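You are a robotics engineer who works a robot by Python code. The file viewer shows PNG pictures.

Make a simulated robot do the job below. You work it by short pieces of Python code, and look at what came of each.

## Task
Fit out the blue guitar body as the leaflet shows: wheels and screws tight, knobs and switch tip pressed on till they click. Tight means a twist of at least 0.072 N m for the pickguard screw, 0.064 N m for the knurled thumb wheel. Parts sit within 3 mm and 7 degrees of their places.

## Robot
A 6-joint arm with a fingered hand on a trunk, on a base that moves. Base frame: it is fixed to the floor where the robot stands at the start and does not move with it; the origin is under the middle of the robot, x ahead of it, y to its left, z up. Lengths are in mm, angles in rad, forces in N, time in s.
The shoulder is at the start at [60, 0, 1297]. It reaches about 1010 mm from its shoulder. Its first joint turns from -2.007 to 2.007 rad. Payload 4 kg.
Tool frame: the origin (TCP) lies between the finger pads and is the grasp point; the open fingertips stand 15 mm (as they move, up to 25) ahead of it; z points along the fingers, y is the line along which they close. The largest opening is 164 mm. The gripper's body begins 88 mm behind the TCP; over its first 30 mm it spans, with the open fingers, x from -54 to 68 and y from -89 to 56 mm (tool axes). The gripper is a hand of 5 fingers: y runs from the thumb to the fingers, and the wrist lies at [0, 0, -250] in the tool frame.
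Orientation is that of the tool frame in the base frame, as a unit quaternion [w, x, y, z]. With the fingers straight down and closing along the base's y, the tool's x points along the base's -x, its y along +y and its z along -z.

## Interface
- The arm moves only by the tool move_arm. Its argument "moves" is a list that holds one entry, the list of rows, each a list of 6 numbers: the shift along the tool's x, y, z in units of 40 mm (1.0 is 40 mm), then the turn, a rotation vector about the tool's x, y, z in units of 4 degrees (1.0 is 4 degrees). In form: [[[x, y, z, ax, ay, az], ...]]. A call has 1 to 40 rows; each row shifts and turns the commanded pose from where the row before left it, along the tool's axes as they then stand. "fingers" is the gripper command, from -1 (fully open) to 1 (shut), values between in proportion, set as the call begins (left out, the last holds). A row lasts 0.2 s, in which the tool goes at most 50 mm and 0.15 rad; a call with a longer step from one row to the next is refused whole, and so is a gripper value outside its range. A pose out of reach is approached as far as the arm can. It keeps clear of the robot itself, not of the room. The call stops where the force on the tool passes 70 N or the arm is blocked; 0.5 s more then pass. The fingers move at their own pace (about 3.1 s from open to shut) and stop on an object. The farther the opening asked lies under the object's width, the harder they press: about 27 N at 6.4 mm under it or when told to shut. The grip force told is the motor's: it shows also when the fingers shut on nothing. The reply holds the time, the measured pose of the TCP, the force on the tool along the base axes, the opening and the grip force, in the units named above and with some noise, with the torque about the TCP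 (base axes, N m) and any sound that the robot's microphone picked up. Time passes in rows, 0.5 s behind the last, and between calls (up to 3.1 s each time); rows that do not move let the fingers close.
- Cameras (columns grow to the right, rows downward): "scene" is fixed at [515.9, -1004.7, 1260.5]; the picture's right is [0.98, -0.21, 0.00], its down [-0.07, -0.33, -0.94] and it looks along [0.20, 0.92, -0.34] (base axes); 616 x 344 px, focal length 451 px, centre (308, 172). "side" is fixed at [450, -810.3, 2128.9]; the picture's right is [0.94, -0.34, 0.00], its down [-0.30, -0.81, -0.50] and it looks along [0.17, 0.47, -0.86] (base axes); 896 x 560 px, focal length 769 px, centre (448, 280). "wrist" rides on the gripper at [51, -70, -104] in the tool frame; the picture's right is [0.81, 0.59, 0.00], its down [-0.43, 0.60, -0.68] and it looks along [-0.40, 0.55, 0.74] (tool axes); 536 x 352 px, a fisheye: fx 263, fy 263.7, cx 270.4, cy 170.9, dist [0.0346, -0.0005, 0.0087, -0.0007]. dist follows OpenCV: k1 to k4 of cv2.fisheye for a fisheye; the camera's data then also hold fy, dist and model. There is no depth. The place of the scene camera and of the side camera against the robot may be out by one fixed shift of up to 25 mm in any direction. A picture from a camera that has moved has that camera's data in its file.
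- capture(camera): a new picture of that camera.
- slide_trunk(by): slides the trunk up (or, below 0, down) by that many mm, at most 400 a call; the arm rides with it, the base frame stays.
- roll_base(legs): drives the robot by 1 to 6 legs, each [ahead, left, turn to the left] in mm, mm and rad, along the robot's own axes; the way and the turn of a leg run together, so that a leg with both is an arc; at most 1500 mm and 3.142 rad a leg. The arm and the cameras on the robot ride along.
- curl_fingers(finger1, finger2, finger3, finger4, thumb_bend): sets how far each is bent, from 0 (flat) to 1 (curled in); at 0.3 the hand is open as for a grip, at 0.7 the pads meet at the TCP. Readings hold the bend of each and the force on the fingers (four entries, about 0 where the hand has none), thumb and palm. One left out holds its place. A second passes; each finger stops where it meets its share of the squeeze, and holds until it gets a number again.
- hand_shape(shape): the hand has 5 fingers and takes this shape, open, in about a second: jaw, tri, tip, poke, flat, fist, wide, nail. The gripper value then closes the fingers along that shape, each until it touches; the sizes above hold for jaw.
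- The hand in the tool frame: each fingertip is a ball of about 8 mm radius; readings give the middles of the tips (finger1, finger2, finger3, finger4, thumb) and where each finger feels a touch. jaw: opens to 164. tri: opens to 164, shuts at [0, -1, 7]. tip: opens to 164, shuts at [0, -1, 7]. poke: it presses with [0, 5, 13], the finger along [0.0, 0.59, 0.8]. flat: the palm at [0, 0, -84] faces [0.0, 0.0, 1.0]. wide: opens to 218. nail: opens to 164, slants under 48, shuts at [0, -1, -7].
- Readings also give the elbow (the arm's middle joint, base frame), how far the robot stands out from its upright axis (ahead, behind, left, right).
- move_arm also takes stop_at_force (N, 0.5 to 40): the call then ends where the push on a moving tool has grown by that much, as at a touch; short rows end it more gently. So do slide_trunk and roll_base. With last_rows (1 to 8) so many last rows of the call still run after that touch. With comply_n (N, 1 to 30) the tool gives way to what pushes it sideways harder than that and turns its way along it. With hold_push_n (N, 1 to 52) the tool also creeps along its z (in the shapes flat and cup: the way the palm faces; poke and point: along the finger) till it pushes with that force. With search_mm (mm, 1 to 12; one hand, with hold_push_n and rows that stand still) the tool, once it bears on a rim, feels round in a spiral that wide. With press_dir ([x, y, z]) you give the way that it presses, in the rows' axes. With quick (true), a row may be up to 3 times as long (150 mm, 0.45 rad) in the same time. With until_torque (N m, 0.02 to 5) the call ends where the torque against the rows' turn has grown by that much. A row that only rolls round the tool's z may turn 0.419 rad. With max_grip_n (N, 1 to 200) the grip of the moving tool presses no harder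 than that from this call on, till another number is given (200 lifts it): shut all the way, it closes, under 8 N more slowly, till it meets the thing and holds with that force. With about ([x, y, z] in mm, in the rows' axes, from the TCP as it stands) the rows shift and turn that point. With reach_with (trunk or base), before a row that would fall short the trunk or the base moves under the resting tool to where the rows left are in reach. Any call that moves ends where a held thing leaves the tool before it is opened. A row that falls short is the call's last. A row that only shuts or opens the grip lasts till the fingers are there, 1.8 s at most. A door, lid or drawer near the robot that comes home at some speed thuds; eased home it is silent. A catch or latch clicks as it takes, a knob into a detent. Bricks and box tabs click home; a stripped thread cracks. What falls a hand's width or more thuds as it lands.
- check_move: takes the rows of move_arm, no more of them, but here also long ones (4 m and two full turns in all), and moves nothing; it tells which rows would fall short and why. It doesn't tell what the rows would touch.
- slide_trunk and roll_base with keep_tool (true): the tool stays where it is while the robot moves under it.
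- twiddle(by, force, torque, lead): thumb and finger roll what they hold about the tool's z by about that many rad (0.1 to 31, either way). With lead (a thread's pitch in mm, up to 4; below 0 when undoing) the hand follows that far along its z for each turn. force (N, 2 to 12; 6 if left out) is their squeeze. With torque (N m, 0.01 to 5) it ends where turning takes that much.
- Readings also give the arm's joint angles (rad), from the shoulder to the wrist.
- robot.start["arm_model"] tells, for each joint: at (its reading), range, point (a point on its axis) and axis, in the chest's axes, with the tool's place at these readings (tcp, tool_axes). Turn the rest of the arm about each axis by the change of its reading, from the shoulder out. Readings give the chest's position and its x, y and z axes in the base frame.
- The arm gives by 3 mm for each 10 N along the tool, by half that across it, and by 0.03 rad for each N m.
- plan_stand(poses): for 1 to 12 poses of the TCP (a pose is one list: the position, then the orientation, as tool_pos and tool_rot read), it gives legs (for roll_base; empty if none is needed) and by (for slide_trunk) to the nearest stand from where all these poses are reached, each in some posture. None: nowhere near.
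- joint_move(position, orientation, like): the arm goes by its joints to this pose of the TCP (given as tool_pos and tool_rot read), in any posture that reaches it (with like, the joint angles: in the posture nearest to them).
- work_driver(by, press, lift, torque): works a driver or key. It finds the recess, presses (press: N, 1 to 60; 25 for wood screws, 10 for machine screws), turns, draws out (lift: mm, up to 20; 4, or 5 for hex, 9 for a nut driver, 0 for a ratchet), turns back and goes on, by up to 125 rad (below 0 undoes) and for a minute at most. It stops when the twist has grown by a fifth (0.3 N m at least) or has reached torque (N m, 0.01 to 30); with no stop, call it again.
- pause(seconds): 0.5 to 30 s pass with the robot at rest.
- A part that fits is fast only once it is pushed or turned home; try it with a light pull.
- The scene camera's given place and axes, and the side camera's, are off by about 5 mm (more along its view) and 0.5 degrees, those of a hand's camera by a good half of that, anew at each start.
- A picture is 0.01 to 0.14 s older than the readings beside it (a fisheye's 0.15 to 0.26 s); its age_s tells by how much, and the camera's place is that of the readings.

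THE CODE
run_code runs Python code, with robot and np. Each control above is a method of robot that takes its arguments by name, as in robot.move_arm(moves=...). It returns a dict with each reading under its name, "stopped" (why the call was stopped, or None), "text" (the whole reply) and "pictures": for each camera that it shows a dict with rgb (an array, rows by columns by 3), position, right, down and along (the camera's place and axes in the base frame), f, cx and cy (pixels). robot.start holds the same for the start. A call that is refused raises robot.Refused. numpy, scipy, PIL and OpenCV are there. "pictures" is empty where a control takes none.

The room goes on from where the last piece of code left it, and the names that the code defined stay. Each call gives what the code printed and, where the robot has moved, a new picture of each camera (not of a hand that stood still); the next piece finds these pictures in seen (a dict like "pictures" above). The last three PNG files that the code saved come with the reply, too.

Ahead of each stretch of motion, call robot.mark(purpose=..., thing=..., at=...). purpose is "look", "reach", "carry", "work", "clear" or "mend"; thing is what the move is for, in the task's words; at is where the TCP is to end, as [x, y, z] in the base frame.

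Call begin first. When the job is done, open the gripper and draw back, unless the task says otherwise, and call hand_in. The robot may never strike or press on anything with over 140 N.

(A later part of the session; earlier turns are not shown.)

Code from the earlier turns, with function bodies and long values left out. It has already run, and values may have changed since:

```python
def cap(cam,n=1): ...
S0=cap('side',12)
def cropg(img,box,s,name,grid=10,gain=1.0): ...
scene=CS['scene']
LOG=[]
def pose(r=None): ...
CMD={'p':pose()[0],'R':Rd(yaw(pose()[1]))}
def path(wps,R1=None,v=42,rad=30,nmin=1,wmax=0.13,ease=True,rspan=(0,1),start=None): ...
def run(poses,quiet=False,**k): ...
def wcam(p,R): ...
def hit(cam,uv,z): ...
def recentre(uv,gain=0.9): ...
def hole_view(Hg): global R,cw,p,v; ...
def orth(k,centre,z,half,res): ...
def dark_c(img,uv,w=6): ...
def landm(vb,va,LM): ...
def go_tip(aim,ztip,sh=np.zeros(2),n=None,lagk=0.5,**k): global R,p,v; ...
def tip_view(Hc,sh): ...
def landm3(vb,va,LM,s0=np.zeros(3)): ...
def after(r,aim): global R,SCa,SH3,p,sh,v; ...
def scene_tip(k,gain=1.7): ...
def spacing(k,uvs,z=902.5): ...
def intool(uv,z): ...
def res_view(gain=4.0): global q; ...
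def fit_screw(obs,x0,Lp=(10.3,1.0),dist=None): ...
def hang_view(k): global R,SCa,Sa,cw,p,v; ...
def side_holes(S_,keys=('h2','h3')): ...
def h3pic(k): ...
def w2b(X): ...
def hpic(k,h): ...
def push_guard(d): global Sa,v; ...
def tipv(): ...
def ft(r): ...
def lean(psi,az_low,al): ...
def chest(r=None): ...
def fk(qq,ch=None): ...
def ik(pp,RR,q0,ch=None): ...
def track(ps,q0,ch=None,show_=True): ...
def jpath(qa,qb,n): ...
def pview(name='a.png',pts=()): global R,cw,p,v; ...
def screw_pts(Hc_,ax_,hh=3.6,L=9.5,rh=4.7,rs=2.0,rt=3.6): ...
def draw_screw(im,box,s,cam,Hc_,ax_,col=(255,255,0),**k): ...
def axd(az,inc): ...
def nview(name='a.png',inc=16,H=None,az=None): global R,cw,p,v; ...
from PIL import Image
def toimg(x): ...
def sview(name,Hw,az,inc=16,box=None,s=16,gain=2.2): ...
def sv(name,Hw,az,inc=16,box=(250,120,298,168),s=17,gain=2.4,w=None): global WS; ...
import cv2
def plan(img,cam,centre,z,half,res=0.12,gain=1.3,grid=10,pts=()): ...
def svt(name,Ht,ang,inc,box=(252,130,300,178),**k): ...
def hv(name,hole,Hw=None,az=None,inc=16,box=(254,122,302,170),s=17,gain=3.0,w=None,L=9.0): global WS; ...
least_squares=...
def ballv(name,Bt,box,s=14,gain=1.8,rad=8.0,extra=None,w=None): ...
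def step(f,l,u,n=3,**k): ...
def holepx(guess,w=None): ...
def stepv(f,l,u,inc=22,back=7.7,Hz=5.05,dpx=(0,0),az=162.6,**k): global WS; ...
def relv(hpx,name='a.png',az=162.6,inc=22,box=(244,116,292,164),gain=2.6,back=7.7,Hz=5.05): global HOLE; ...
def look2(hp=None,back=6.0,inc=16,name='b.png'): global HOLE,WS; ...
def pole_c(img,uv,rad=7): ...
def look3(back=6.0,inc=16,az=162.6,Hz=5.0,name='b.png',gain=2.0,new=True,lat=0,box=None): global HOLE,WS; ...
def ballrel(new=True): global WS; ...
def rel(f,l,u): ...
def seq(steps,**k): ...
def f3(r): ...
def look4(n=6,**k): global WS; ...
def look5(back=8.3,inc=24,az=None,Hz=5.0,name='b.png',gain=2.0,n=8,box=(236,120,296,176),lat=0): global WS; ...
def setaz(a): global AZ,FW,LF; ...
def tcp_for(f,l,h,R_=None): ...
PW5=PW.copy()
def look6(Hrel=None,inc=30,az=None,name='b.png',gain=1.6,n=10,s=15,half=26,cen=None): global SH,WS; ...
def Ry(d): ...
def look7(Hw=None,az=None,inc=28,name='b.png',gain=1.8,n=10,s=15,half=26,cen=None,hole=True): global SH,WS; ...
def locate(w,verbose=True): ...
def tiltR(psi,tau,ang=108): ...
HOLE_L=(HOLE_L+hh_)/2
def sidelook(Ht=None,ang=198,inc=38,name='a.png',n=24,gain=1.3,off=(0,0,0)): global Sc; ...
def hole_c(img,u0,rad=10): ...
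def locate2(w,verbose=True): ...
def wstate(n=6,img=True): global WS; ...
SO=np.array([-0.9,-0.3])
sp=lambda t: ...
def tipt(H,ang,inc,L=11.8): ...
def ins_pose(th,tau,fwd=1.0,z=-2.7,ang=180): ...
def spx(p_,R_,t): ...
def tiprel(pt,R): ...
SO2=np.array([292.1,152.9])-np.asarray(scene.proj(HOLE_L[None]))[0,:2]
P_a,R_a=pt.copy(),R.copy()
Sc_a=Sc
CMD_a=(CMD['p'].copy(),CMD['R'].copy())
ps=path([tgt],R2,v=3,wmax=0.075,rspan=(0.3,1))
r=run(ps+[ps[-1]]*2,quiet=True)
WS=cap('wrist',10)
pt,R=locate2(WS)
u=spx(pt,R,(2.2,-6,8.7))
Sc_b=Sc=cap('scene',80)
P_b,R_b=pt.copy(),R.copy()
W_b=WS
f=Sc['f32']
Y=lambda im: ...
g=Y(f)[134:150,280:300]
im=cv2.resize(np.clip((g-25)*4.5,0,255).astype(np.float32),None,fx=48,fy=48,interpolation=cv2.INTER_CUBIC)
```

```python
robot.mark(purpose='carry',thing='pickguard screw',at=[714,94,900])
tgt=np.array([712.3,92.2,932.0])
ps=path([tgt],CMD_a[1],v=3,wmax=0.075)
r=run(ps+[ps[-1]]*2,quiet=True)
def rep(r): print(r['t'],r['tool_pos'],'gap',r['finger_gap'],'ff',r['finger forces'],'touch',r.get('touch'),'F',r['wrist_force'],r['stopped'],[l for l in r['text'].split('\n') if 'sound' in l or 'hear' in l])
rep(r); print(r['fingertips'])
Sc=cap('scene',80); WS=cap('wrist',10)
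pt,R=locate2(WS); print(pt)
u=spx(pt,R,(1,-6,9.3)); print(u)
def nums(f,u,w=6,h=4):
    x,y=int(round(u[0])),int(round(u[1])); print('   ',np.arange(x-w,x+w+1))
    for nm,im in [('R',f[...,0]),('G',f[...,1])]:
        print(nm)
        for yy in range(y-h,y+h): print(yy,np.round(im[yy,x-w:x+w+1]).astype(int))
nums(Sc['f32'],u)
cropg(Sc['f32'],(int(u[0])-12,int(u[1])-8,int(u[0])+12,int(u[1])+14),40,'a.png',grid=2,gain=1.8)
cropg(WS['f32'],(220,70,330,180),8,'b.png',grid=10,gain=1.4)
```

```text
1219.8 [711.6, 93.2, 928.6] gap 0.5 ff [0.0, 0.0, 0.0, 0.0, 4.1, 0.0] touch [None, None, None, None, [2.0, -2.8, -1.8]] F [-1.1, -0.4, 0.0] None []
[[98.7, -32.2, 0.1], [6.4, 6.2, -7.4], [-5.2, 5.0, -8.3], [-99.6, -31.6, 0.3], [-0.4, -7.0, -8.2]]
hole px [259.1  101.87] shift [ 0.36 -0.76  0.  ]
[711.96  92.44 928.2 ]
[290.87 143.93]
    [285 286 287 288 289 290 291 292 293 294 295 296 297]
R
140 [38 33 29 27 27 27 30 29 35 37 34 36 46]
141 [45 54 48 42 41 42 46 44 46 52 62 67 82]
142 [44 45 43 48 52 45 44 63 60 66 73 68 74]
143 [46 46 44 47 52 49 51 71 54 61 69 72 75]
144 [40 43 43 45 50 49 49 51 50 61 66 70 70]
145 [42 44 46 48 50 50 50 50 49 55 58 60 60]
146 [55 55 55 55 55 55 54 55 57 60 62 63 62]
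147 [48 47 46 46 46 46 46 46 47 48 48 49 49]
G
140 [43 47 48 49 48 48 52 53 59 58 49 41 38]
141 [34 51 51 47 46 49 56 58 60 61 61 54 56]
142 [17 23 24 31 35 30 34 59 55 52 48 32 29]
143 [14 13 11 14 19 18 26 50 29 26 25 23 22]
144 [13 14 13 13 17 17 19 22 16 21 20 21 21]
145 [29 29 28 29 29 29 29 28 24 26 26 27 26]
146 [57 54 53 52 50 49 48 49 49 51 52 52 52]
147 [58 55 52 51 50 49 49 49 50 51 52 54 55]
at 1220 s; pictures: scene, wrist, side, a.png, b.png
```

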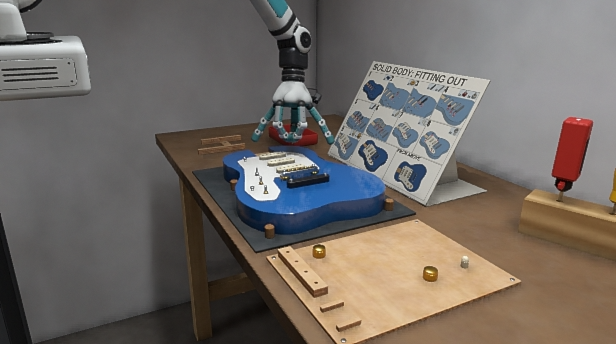

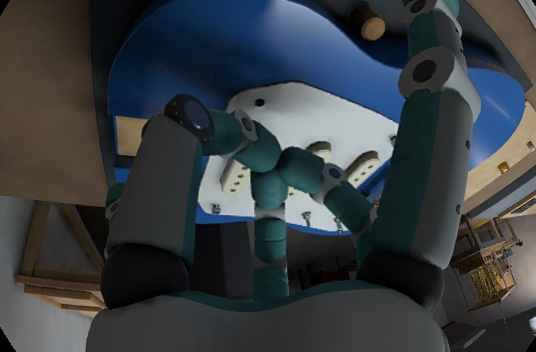

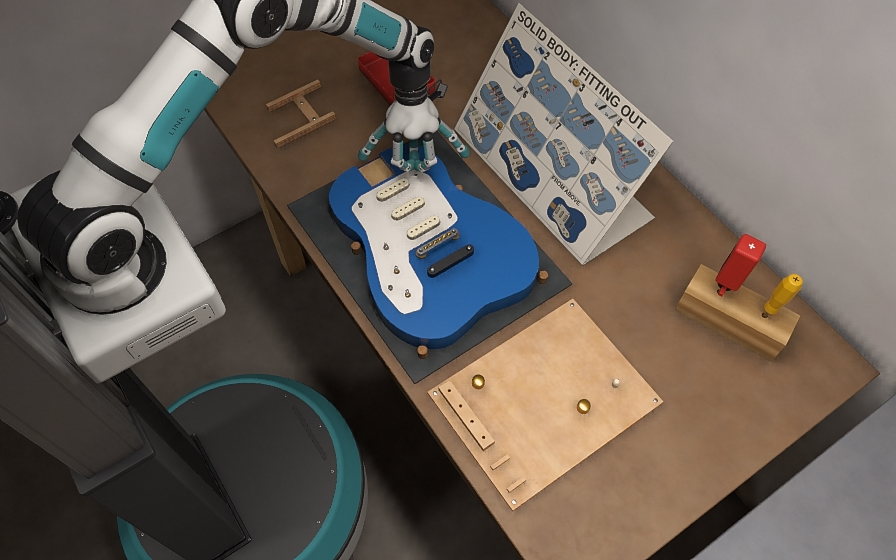

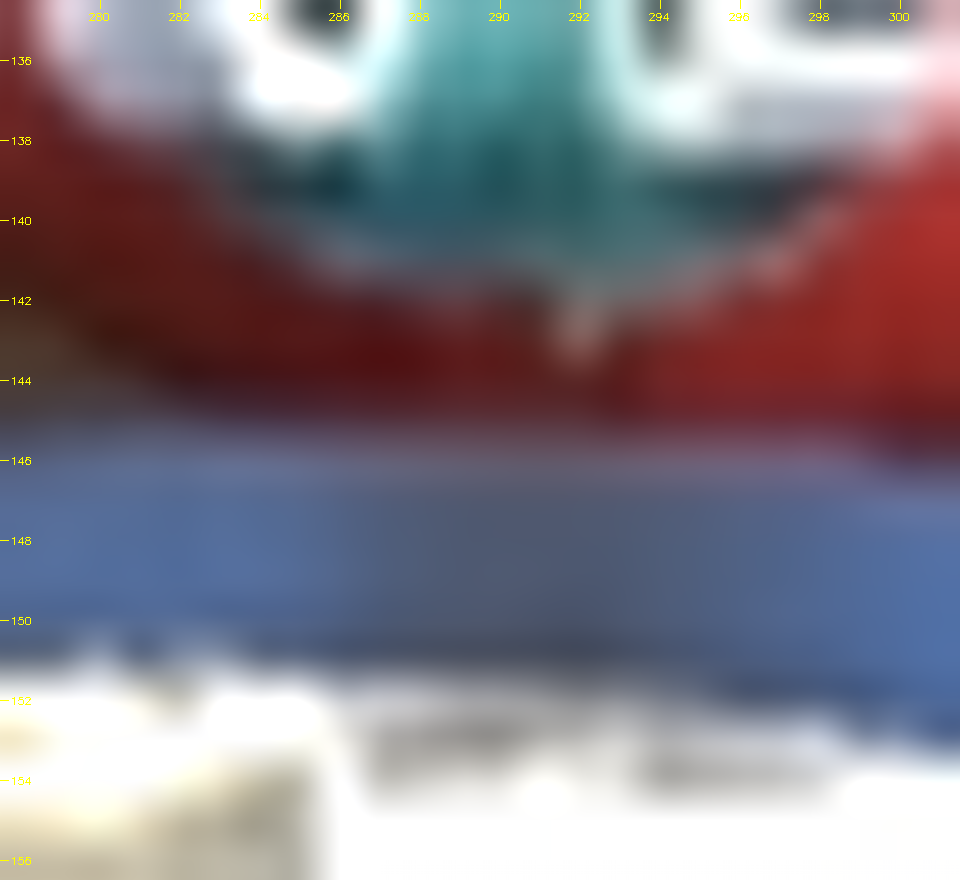

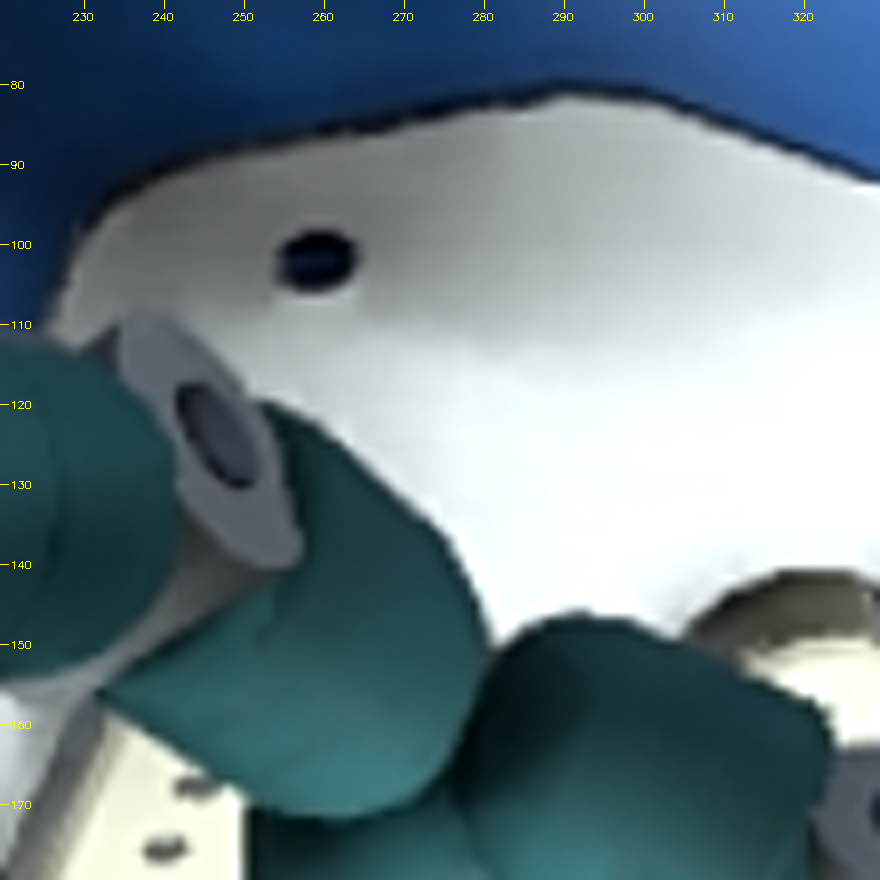

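```python
Sc_c=Sc; P_c,R_c=pt.copy(),R.copy(); W_c=WS
f=Sc['f32']
print('   ',np.arange(286,298))
for y in range(150,157): print(y,np.round(Y(f)[y,286:298]).astype(int))
box=(262,146,304,170); s=28
im=cropg(f,box,s,None,grid=2,gain=1.0)
Image.fromarray(im).save('a.png')
```

```text
    [286 287 288 289 290 291 292 293 294 295 296 297]
150 [52 49 49 48 48 46 46 48 50 51 53 55]
151 [54 53 51 49 48 46 44 47 49 49 50 52]
152 [113 110 104  92  88  84  76  79  71  65  54  54]
153 [133 100  91  85  83  99 104 114  98 102 106 108]
154 [158 111 113 121 123 141 132 125  98 101 106 110]
155 [189 167 180 193 194 207 209 210 174 164 163 159]
156 [190 202 202 204 199 199 204 207 208 214 213 212]
at 1220 s; pictures: a.png
```

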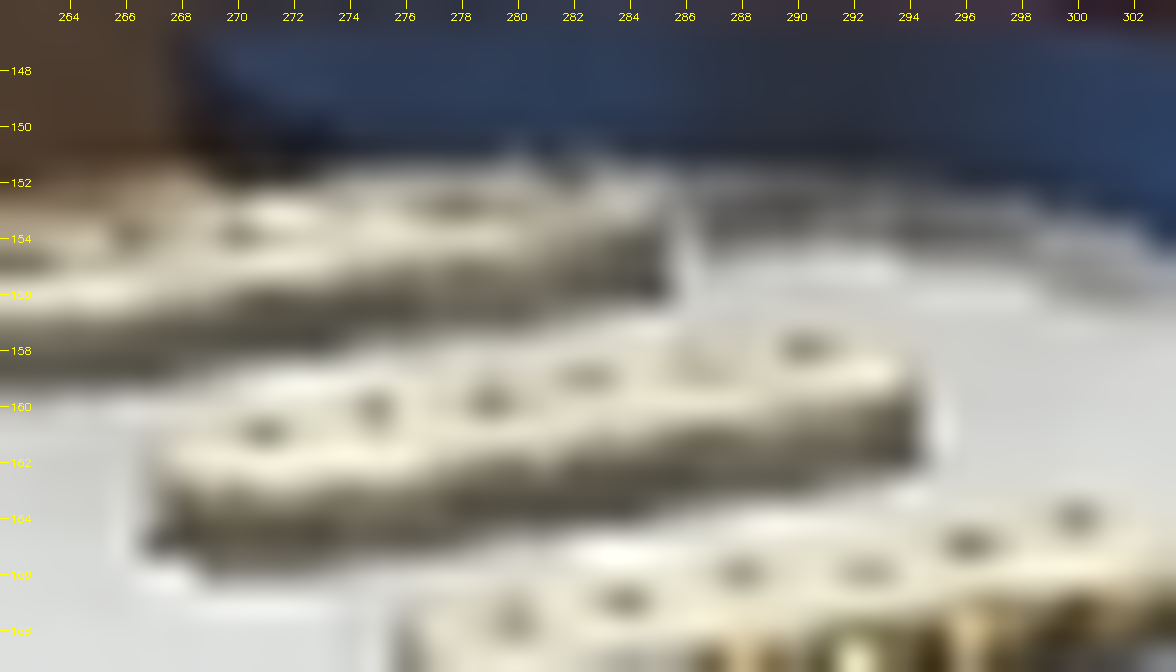

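```python
print(np.round(PW5,1)); print(np.round(np.asarray(scene.proj(PW5))[:,:2],2))
# poles of covers 2, 3 as the wrist camera of views B and C sees them
for nm,W_,P_,R_ in (('B',W_b,P_b,R_b),('C',W_c,P_c,R_c)):
    cw=wcam(P_,R_)
    cand=np.array([[686,81,903.3],[700,29,903.3],[713,-23,903.3],[690,26.4,903.3],[703,-25.6,903.3]])
    print(nm,np.round(np.asarray(cw.proj(np.vstack([PW5,cand])))[:,:2],1))
g=Y(Sc_c['f32'])
for u in [(266,154),(270,154),(278,153),(282,152),(271,161),(275,160),(279,160),(282.5,159),(290,158),(280,168),(284,167),(288,166),(292.5,166),(296,165),(300,164)]:
    x,y=int(round(u[0])),int(round(u[1])); row=g[y,x-2:x+3]; w=np.clip(min(row[0],row[-1])-row,0,None)
    print(u,np.round(row),np.round((w*np.arange(x-2,x+3)).sum()/max(w.sum(),1e-6),2))
```

```text
[[686.2  81.3 903. ]
 [676.3  78.8 903. ]
 [666.5  76.3 903. ]
 [656.5  73.8 903. ]
 [646.6  71.3 903. ]]
[[282.18 151.86]
 [278.49 152.38]
 [274.78 152.91]
 [271.01 153.45]
 [267.22 153.99]]
B [[217.5 121.1]
 [200.2 121.8]
 [183.  122.8]
 [165.8 123.8]
 [149.1 125. ]
 [217.  121.7]
 [220.  174.2]
 [221.5 207.7]
 [206.2 175.1]
 [210.3 208.5]]
C [[254.6 150.9]
 [249.5 160.1]
 [244.9 168.6]
 [240.6 176.5]
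 [236.7 183.7]
 [254.8 151.6]
 [321.9 160.1]
 [371.2 167.5]
 [315.1 168. ]
 [364.1 174.2]]
(266, 154) [185. 183. 130. 155. 185.] 266.33
(270, 154) [185. 186. 149. 183. 205.] 270.05
(278, 153) [179. 147. 131. 153. 157.] 277.85
(282, 152) [160. 129. 111. 153. 154.] 281.66
(271, 161) [214. 192. 153. 201. 223.] 270.9
(275, 160) [224. 202. 161. 219. 213.] 274.82
(279, 160) [213. 195. 148. 184. 207.] 279.11
(282.5, 159) [205. 205. 174. 172. 215.] 282.5
(290, 158) [203. 204. 152. 173. 209.] 290.37
(280, 168) [217. 195. 168. 208. 227.] 279.84
(284, 167) [225. 187. 152. 210. 230.] 283.81
(288, 166) [227. 203. 163. 202. 223.] 288.01
(292.5, 166) [223. 222. 183. 180. 224.] 292.5
(296, 165) [220. 197. 138. 176. 219.] 296.15
(300, 164) [216. 196. 153. 201. 222.] 299.94
at 1220 s; pictures: none, as the robot has not moved
```

```python
SO=np.array([-0.45,-0.4])
ob=[(P_b,R_b,np.array([289.5,142.9])),(P_c,R_c,np.array([292.2,143.4]))]
o=least_squares(lambda t:np.concatenate([spx(p_,R_,t)-u_ for p_,R_,u_ in ob]),np.array([2,-6,9.]))
TIPT=o.x; print(np.round(TIPT,2),np.round(o.fun,2))
print('view A predicted',spx(P_a,R_a,TIPT))
print('tip now',np.round(P_c+R_c@TIPT-HOLE_L,2))
pI=HOLE_L+[0,0,-3.0]-R_c@TIPT; print('pI',pI,'true-CMD',P_c-CMD['p'])
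print('f4',pI+R_c@np.array([-99.6,-31.6,0.3]),'f1',pI+R_c@np.array([98.7,-32.2,0.1]))
print([(l['t'],l['tool_pos']) for l in LOG[-6:]])
```

```text
[ 2.9  -7.86  8.85] [-0.06 -0.27 -0.06  0.28]
view A predicted [292.31 150.28]
tip now [ 0.39 -0.32 25.09]
pI [711.56  92.76 900.11] true-CMD [-0.34  0.24 -3.8 ]
f4 [625.84 151.89 891.46] f1 [814.94  92.18 890.55]
[(1202.5, [701.8, 70.7, 905.7]), (1204.3, [707.6, 76.8, 939.4]), (1207.0, [712.4, 93.6, 935.2]), (1209.1, [710.8, 91.1, 911.4]), (1215.3, [711.1, 91.0, 932.1]), (1219.8, [711.6, 93.2, 928.6])]
at 1220 s; pictures: none, as the robot has not moved
```

```python
from scipy.ndimage import map_coordinates
def edge_pts(img,U,N,half=5):
    g=cv2.GaussianBlur(img[...,0].astype(np.float32),(0,0),0.6); s=np.arange(-half,half+.01,0.25); out=[]
    for u,n in zip(U,N):
        v=map_coordinates(g,[u[1]+s*n[1],u[0]+s*n[0]],order=1); dv=np.gradient(v); k=np.argmax(dv)
        lo,hi=max(k-4,0),min(k+5,len(s)); w=np.clip(dv[lo:hi]-0.5*dv[k],0,None)
        out.append(((w*s[lo:hi]).sum()/w.sum(),dv[k]))
    return np.array(out)
cw=wcam(P_c,R_c)
poly=np.array([[227,107],[229,101],[233,95],[240,91],[250,88],[260,86.5],[270,84.5],[280,83],[290,81.5],[300,82],[310,85],[320,89],[330,93],[340,97],[350,101.5],[360,106]],float)
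T_=np.gradient(poly,axis=0); N_=np.stack([-T_[:,1],T_[:,0]],1); N_/=np.linalg.norm(N_,axis=1)[:,None]
e=edge_pts(W_c['f32'],poly,N_); print(np.round(e,1).T)
OUT=np.array([hit(cw,u+n*s_,892.4) for u,n,s_ in zip(poly,N_,e[:,0])]); print(np.round(OUT[:,:2],1))
def locate3(w,idx=None,verbose=True):
    p,R=pose(); p=p+[0,0,-0.4]; d=np.array([0.4,-0.8,0.]); idx=np.arange(len(OUT)) if idx is None else np.array(idx)
    for it in range(3):
        U=np.asarray(wcam(p+d,R).proj(OUT))[:,:2]; T=np.gradient(U,axis=0); N=np.stack([-T[:,1],T[:,0]],1); N/=np.linalg.norm(N,axis=1)[:,None]
        e=edge_pts(w['f32'],U[idx],N[idx],half=4); V=U[idx]+N[idx]*e[:,:1]
        fn=lambda x:((np.asarray(wcam(p+np.r_[x,0],R).proj(OUT[idx]))[:,:2]-V)*N[idx]).sum(1)
        o=least_squares(fn,d[:2],loss='soft_l1',f_scale=0.3); d=np.r_[o.x,0]
    if verbose: print('shift',np.round(d,2),'res',np.round(o.fun,1))
    return p+d,R
print(locate3(W_c)[0],P_c)
robot.mark(purpose='carry',thing='pickguard screw',at=[712,93,900])
p0=CMD['p'].copy()
ps=path([p0+[-0.3,0.3,-20.0]],None,v=2.6)
r=run(ps+[ps[-1]]*2,quiet=True); rep(r)
Sc=cap('scene',60); WS=cap('wrist',10)
pt,R=locate3(WS); print(pt,'tip',np.round(pt+R@TIPT-HOLE_L,2))
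u=spx(pt,R,TIPT); print(u)
nums(Sc['f32'],u)
cropg(Sc['f32'],(int(u[0])-12,int(u[1])-10,int(u[0])+12,int(u[1])+8),40,'a.png',grid=2,gain=1.8)
box=(220,80,370,180); im=cropg(WS['f32'],box,7,None,grid=10,gain=1.4)
for q in np.asarray(wcam(pt,R).proj(np.vstack([OUT,HOLE_L])))[:,:2]: cv2.circle(im,(int((q[0]+.5-box[0])*7),int((q[1]+.5-box[1])*7)),3,(255,0,0),1)
Image.fromarray(im).save('b.png')
```

```text
[[-0.1  0.1  0.8  0.7  0.9  0.5  0.9  0.4  0.1  0.7  0.9  0.2  0.3  0.4 -0.  -0.5]
 [ 6.2  5.1  6.7  6.   5.1  7.   7.6 10.6 11.  11.9 12.6 13.2 15.7 18.2 18.3 17.9]]
[[703.4 111.7]
 [707.9 112.8]
 [712.7 112.7]
 [716.9 110.8]
 [721.4 106.9]
 [725.3 102.8]
 [729.   98.4]
 [733.1  94.3]
 [737.1  90.1]
 [739.6  84.6]
 [741.1  77.8]
 [742.7  70.5]
 [743.9  62.6]
 [745.2  54.2]
 [746.9  45.2]
 [748.6  35.5]]
shift [ 0.36 -0.76  0.  ] res [-0.   0.  -0.   0.   0.1  0.   0.  -0.  -0.1  0.   0.   0.  -0.   0.  -0.  -0. ]
[711.96  92.44 928.2 ] [711.96  92.44 928.2 ]
1222.3 [711.7, 93.7, 909.6] gap 0.5 ff [0.0, 0.0, 0.0, 0.1, 4.1, 0.0] touch [None, None, None, None, [2.2, -2.8, -1.6]] F [-0.2, 0.2, 0.8] None []
shift [ 1.79 -0.31  0.  ] res [ 0.3  4.1 -3.8 -3.4 -0.9 -0.1  0.4 -0.1  0.1  0.2  0.1 -0.4 -0.   0.2  0.2  0.1]
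[713.49  93.39 909.2 ] tip [1.93 0.64 6.1 ]
[292.72 150.57]
    [287 288 289 290 291 292 293 294 295 296 297 298 299]
R
147 [26 28 28 25 18 29 32 37 21 15 15 17 38]
148 [24 22 22 22 30 35 36 36 37 34 36 44 45]
149 [43 40 35 36 40 26 31 38 39 43 41 43 44]
150 [40 41 40 39 42 10 13 38 38 40 42 42 42]
151 [48 46 43 41 43 39 43 41 39 39 39 39 40]
152 [107 102  90  84  75  69  68  57  49  42  41  43  38]
153 [98 89 80 78 68 47 52 74 77 78 81 87 64]
154 [100  90  86  88 115  90  84  72  74  79  80  90 107]
G
147 [49 53 55 52 44 55 58 62 41 31 28 28 48]
148 [43 42 42 42 50 56 58 59 57 51 49 55 56]
149 [57 54 49 50 54 41 47 54 54 56 52 53 54]
150 [50 50 49 47 50 19 22 48 48 49 51 51 52]
151 [54 52 48 46 47 44 48 47 45 45 47 48 50]
152 [110 105  93  86  78  72  71  61  53  46  47  50  46]
153 [99 90 82 80 69 49 53 77 80 81 84 91 70]
154 [100  90  87  89 116  91  85  73  75  80  82  92 109]
at 1222 s; pictures: scene, wrist, side, a.png, b.png
```

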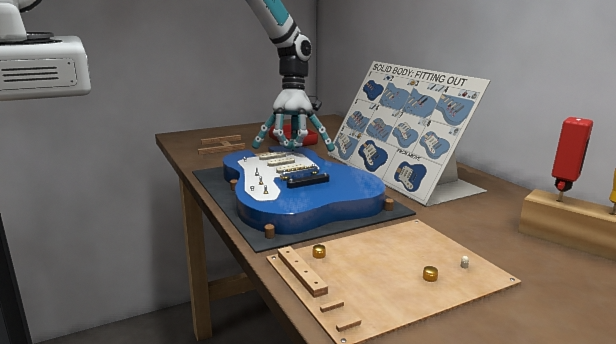

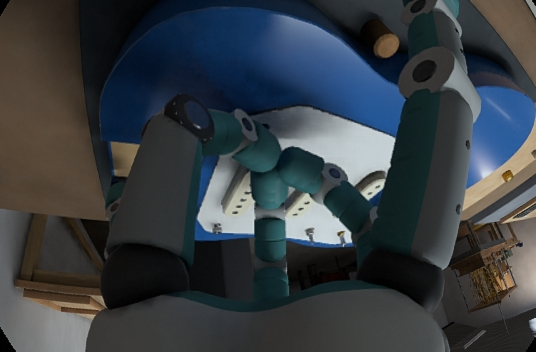

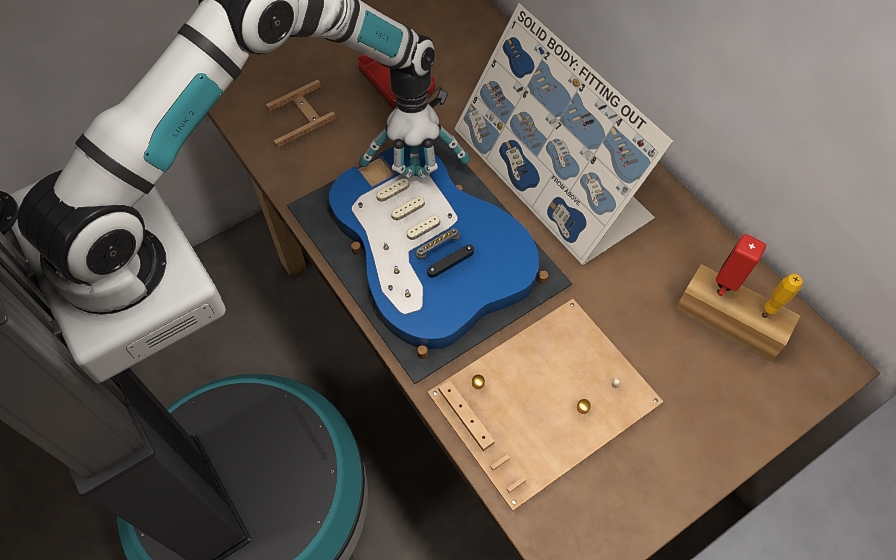

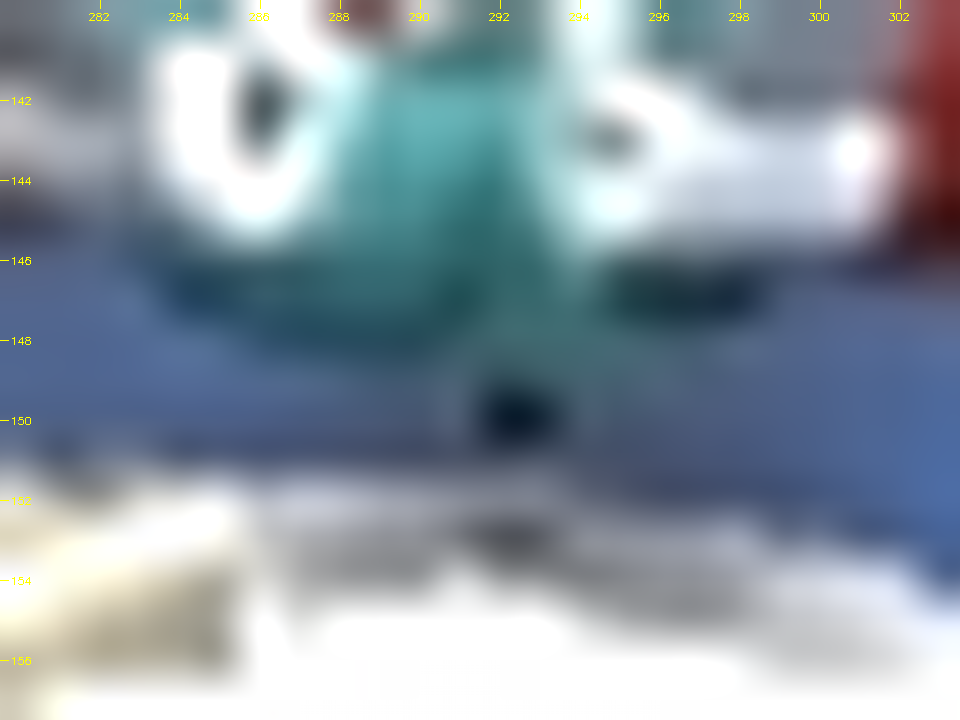

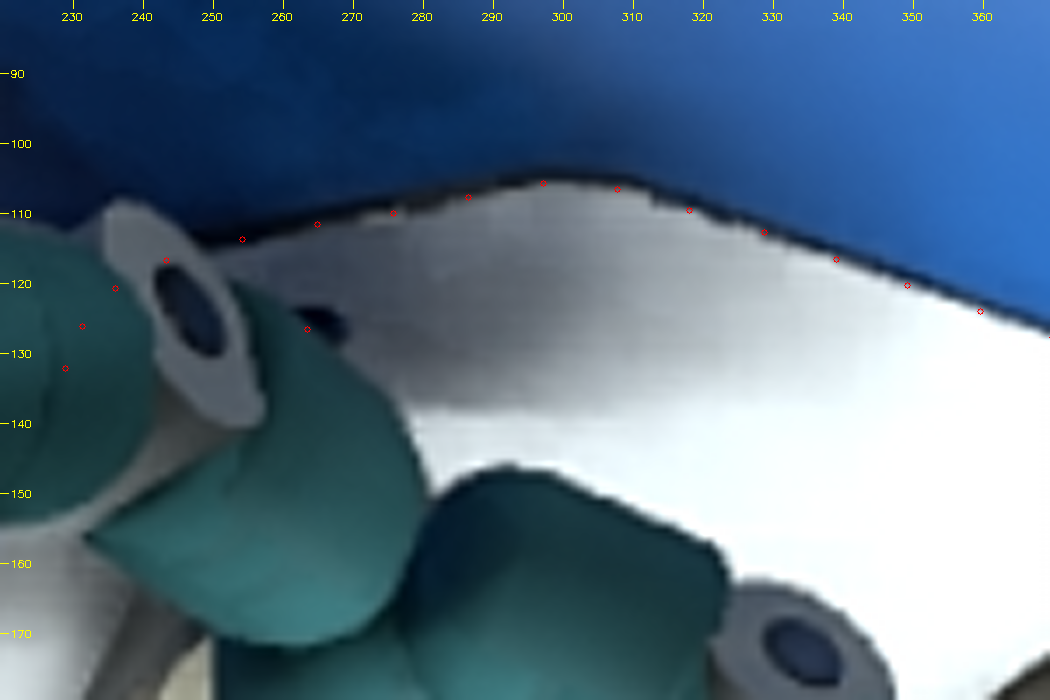

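```python
def lookD(idx=range(5,16)):
    global Sc,WS,pt,R
    Sc=cap('scene',60); WS=cap('wrist',10)
    pt,R=locate3(WS,list(idx)); print(np.round(pt,2),'tip',np.round(pt+R@TIPT-HOLE_L,2))
    u=spx(pt,R,TIPT); print(u)
    x,y=292,152; print('   ',np.arange(x-5,x+6))
    for yy in range(147,156): print(yy,np.round(Sc['f32'][yy,x-5:x+6,1]).astype(int))
    cropg(Sc['f32'],(280,142,304,160),40,'a.png',grid=2,gain=1.8)
    box=(220,80,370,180); im=cropg(WS['f32'],box,7,None,grid=10,gain=1.4)
    for q in np.asarray(wcam(pt,R).proj(np.vstack([OUT,HOLE_L])))[:,:2]: cv2.circle(im,(int((q[0]+.5-box[0])*7),int((q[1]+.5-box[1])*7)),3,(255,0,0),1)
    Image.fromarray(im).save('b.png')
print(locate3(WS,list(range(5,16)))[0])
p0=CMD['p'].copy()
ps=[(p0+np.array([-1.1,-1.1,-4.6])*k/4,CMD['R']) for k in (1,2,3,4)]
r=run(ps+[ps[-1]]*2,quiet=True); rep(r)
lookD()
```

```text
shift [ 1.72 -0.33  0.  ] res [-0.1  0.3 -0.2  0.   0.2  0.  -0.5 -0.2  0.1  0.2  0.1]
[713.42  93.37 909.2 ]
1223.6 [710.6, 92.7, 905.2] gap 0.5 ff [0.1, 0.1, 0.0, 0.0, 4.0, 0.0] touch [None, None, None, None, [1.7, -3.1, -2.3]] F [0.0, 0.1, -0.4] None []
shift [ 1.15 -0.66  0.  ] res [ 0.5  0.3 -0.8 -0.3 -0.1  0.6 -0.3  0.2 -0.1 -0.1  0.1]
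[711.75  92.04 904.8 ] tip [ 0.2  -0.71  1.7 ]
[292.18 152.37]
    [287 288 289 290 291 292 293 294 295 296 297]
147 [ 85  66  67  62  59  62  92 126 128 116 114]
148 [54 53 54 45 45 50 67 64 57 58 47]
149 [38 41 41 39 41 44 54 56 49 44 38]
150 [36 36 36 39 47 47 54 57 56 50 56]
151 [47 46 46 47 51 30 61 58 54 48 51]
152 [93 87 79 75 53 29 84 65 57 48 49]
153 [84 71 67 67 66 43 59 80 87 90 94]
154 [ 76  71  66  71 106 101  80  75  84  89  97]
155 [108 118 125 131 145 142 134  92  85  86  92]
at 1224 s; pictures: scene, wrist, side, a.png, b.png
```

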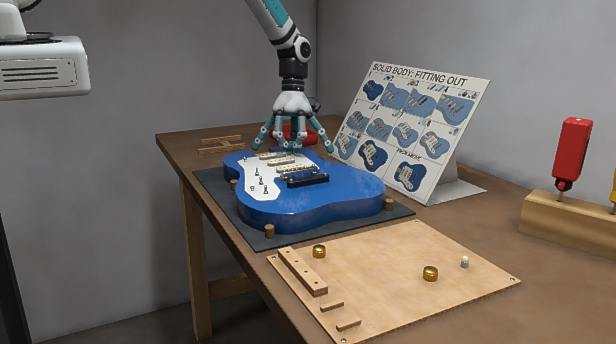

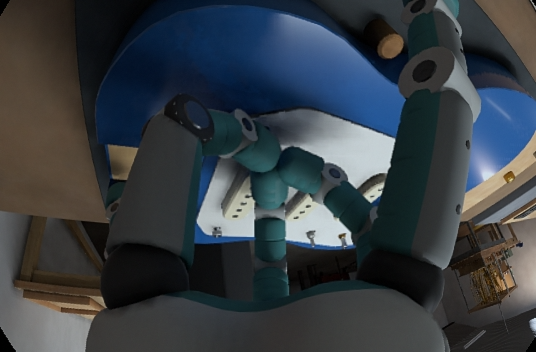

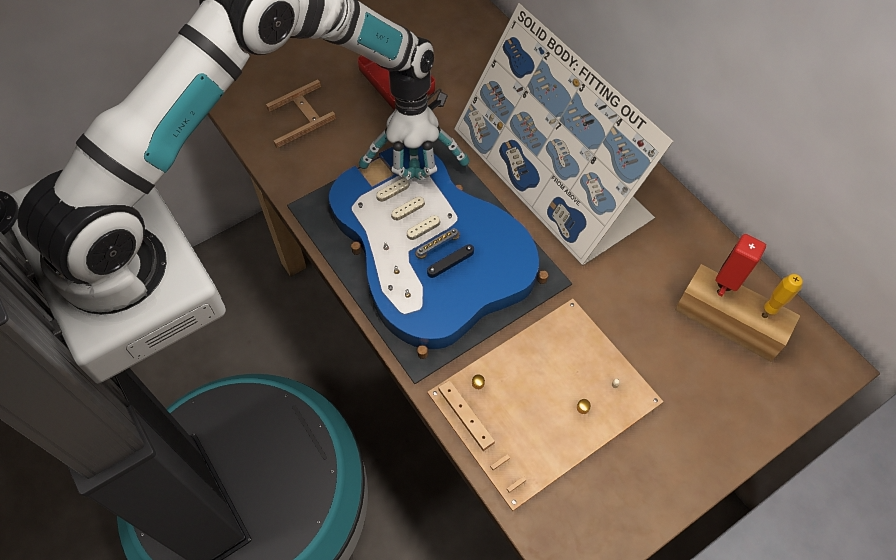

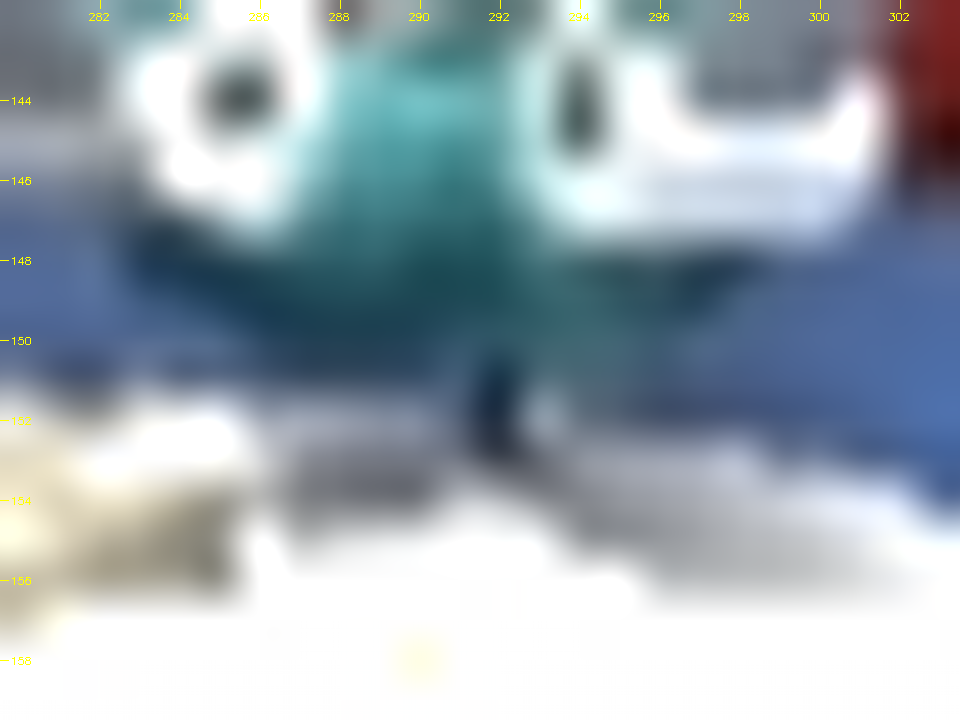

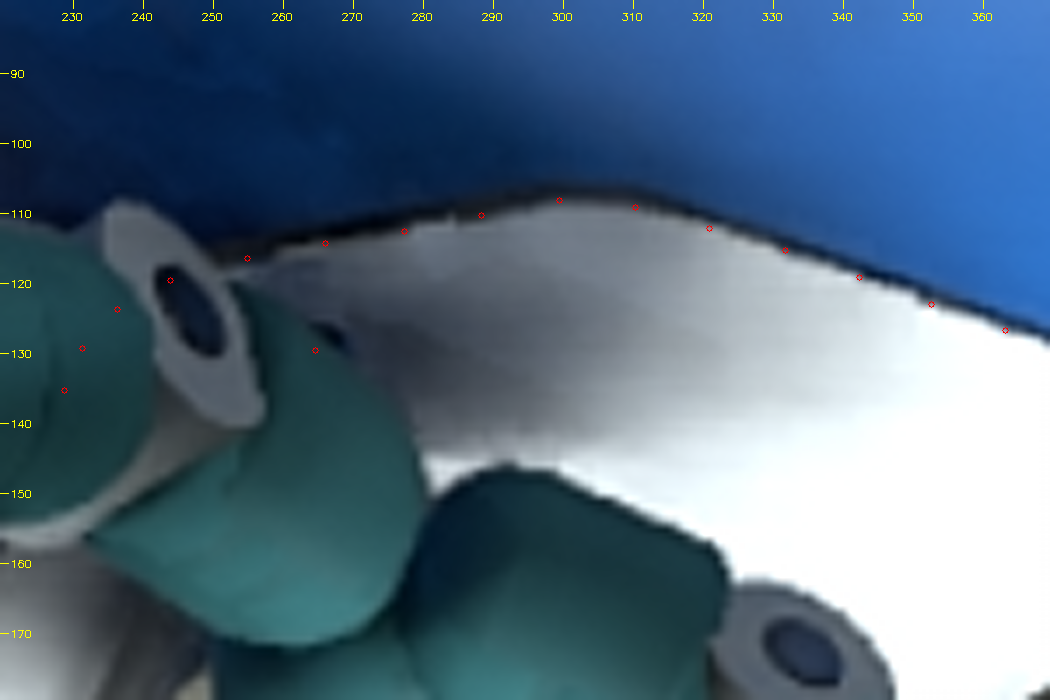

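```python
p0=CMD['p'].copy()
ps=[(p0+np.array([0.3,0.3,-3.2])*k/4,CMD['R']) for k in (1,2,3,4)]
r=run(ps+[ps[-1]]*3,quiet=True); rep(r); print(r['fingertips'])
lookD()
```

```text
1225.1 [713.2, 93.0, 903.0] gap 0.5 ff [0.1, 0.0, 0.0, 0.0, 4.1, 0.1] touch [None, None, None, None, [1.8, -2.5, -1.3]] F [-0.5, 0.7, -0.1] None []
[[98.7, -32.2, 0.1], [6.4, 6.2, -7.4], [-5.2, 5.0, -8.3], [-99.6, -31.6, 0.3], [-0.4, -7.0, -8.2]]
shift [-0.25  0.56  0.  ] res [ 0.4 -0.1  0.2 -1.1 -0.8  0.5 -0.6 -0.1  0.2  0.2  0.1]
[712.95  93.56 902.6 ] tip [ 1.39  0.81 -0.5 ]
[292.53 152.98]
    [287 288 289 290 291 292 293 294 295 296 297]
147 [136  95  83  81  68  71 106 134 134 118 111]
148 [ 78  69  69  67  58  59  81  87 110  90  89]
149 [57 54 54 50 41 45 52 48 54 45 44]
150 [53 51 52 47 39 48 48 48 46 43 41]
151 [59 59 57 48 47 48 50 50 50 54 59]
152 [75 65 63 63 59 27 62 67 59 51 51]
153 [60 52 51 55 59 32 59 81 85 86 92]
154 [67 62 64 68 87 93 92 77 83 87 95]
155 [132 138 140 139 147 140 138  95  87  80  90]
at 1225 s; pictures: scene, wrist, side, a.png, b.png
```

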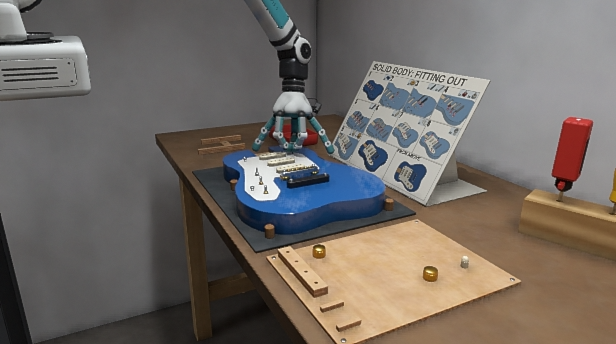

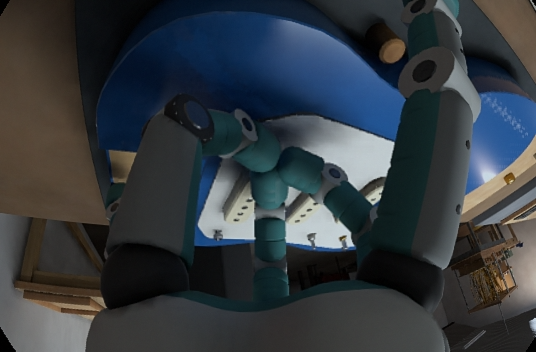

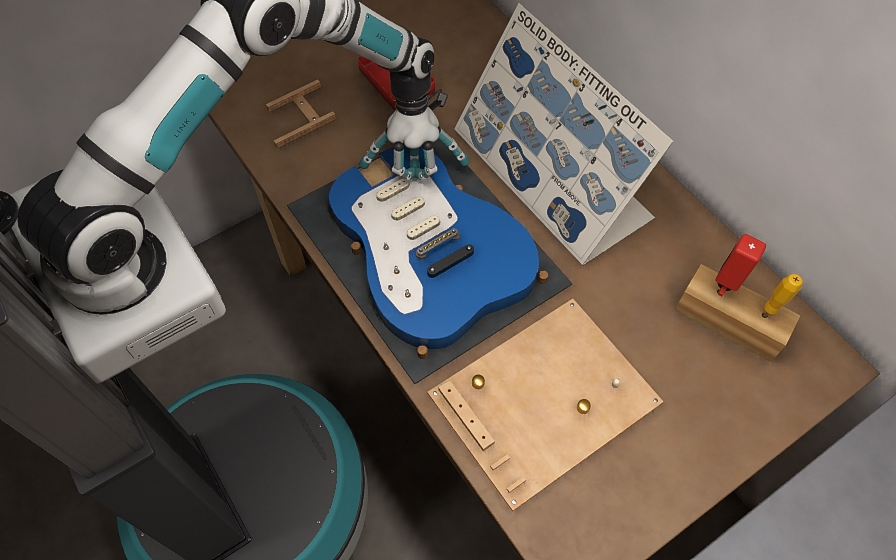

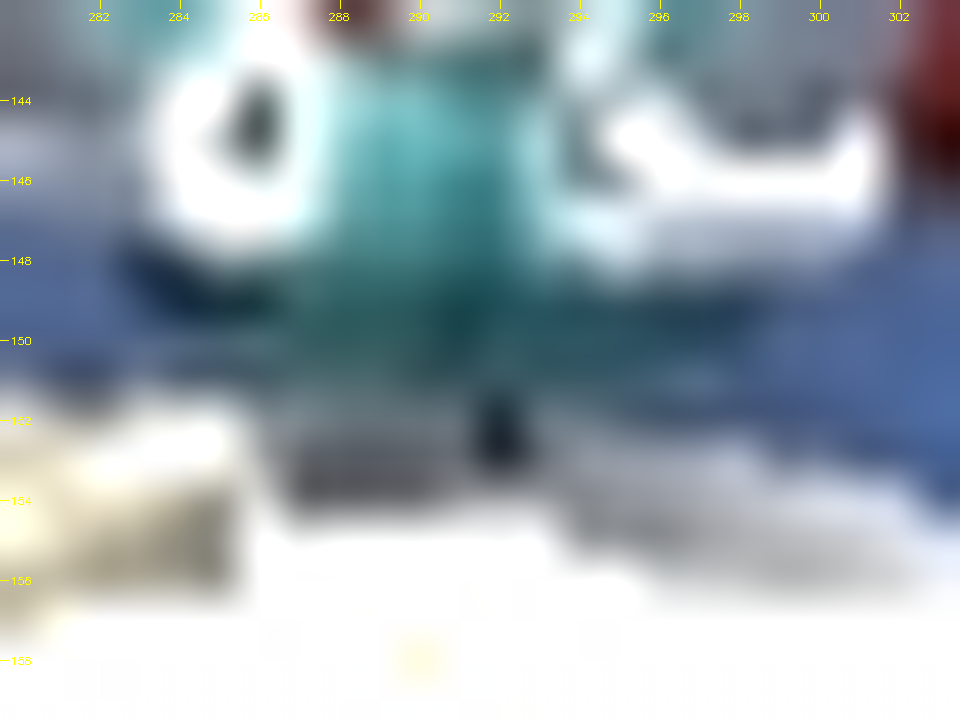

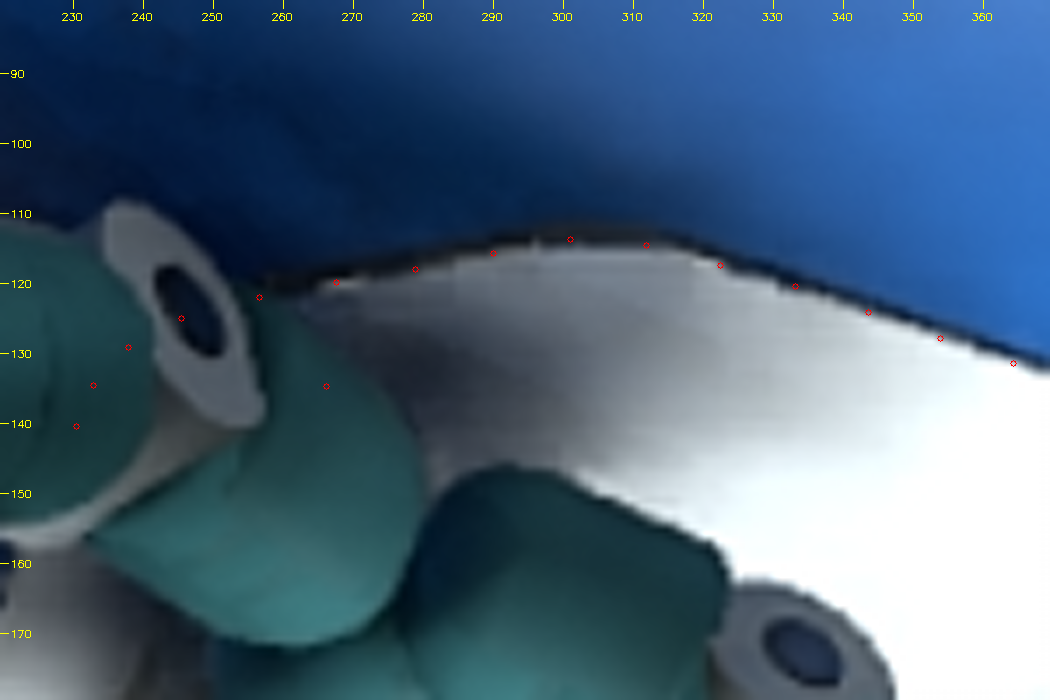

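```python
p0=CMD['p'].copy()
ps=[(p0+np.array([-0.2,-0.3,-2.8])*k/4,CMD['R']) for k in (1,2,3,4)]
r=run(ps+[ps[-1]]*3,quiet=True); rep(r); print(r['fingertips'])
lookD(range(6,16))
```

```text
1226.6 [711.8, 93.4, 899.3] gap 0.0 ff [0.1, 0.1, 0.0, 0.0, 6.8, 0.1] touch [None, None, None, None, [3.5, -4.2, -0.5]] F [-0.7, 0.1, 0.5] None []
[[102.7, -33.5, -2.4], [6.4, 6.2, -7.4], [-3.7, 5.3, -8.6], [-100.6, -32.6, -2.2], [-0.4, -7.0, -8.2]]
shift [ 0.05 -0.42  0.  ] res [ 0.1 -0.4  0.3 -0.2  0.5 -0.3 -0.1  0.4  0.1 -0.2]
[711.85  92.98 898.9 ] tip [ 0.3   0.22 -4.2 ]
[292.17 154.43]
    [287 288 289 290 291 292 293 294 295 296 297]
147 [147 114  90  95  88  90 115  71 101 147 130]
148 [152 103  85  84  78  80 116 117 128 122 115]
149 [ 89  75  69  69  63  59  97 120 126 105 101]
150 [62 54 53 54 49 48 66 62 67 61 58]
151 [46 46 45 43 41 44 50 51 45 37 32]
152 [50 49 47 44 45 47 51 52 51 57 53]
153 [ 54  56  58  60  61  61  50  62  79 109 105]
154 [ 56  54  55  60  85  98  94 109 103 104 109]
155 [105 109 108 107 121 115 116 125 106  95 102]
at 1227 s; pictures: scene, wrist, side, a.png, b.png
```

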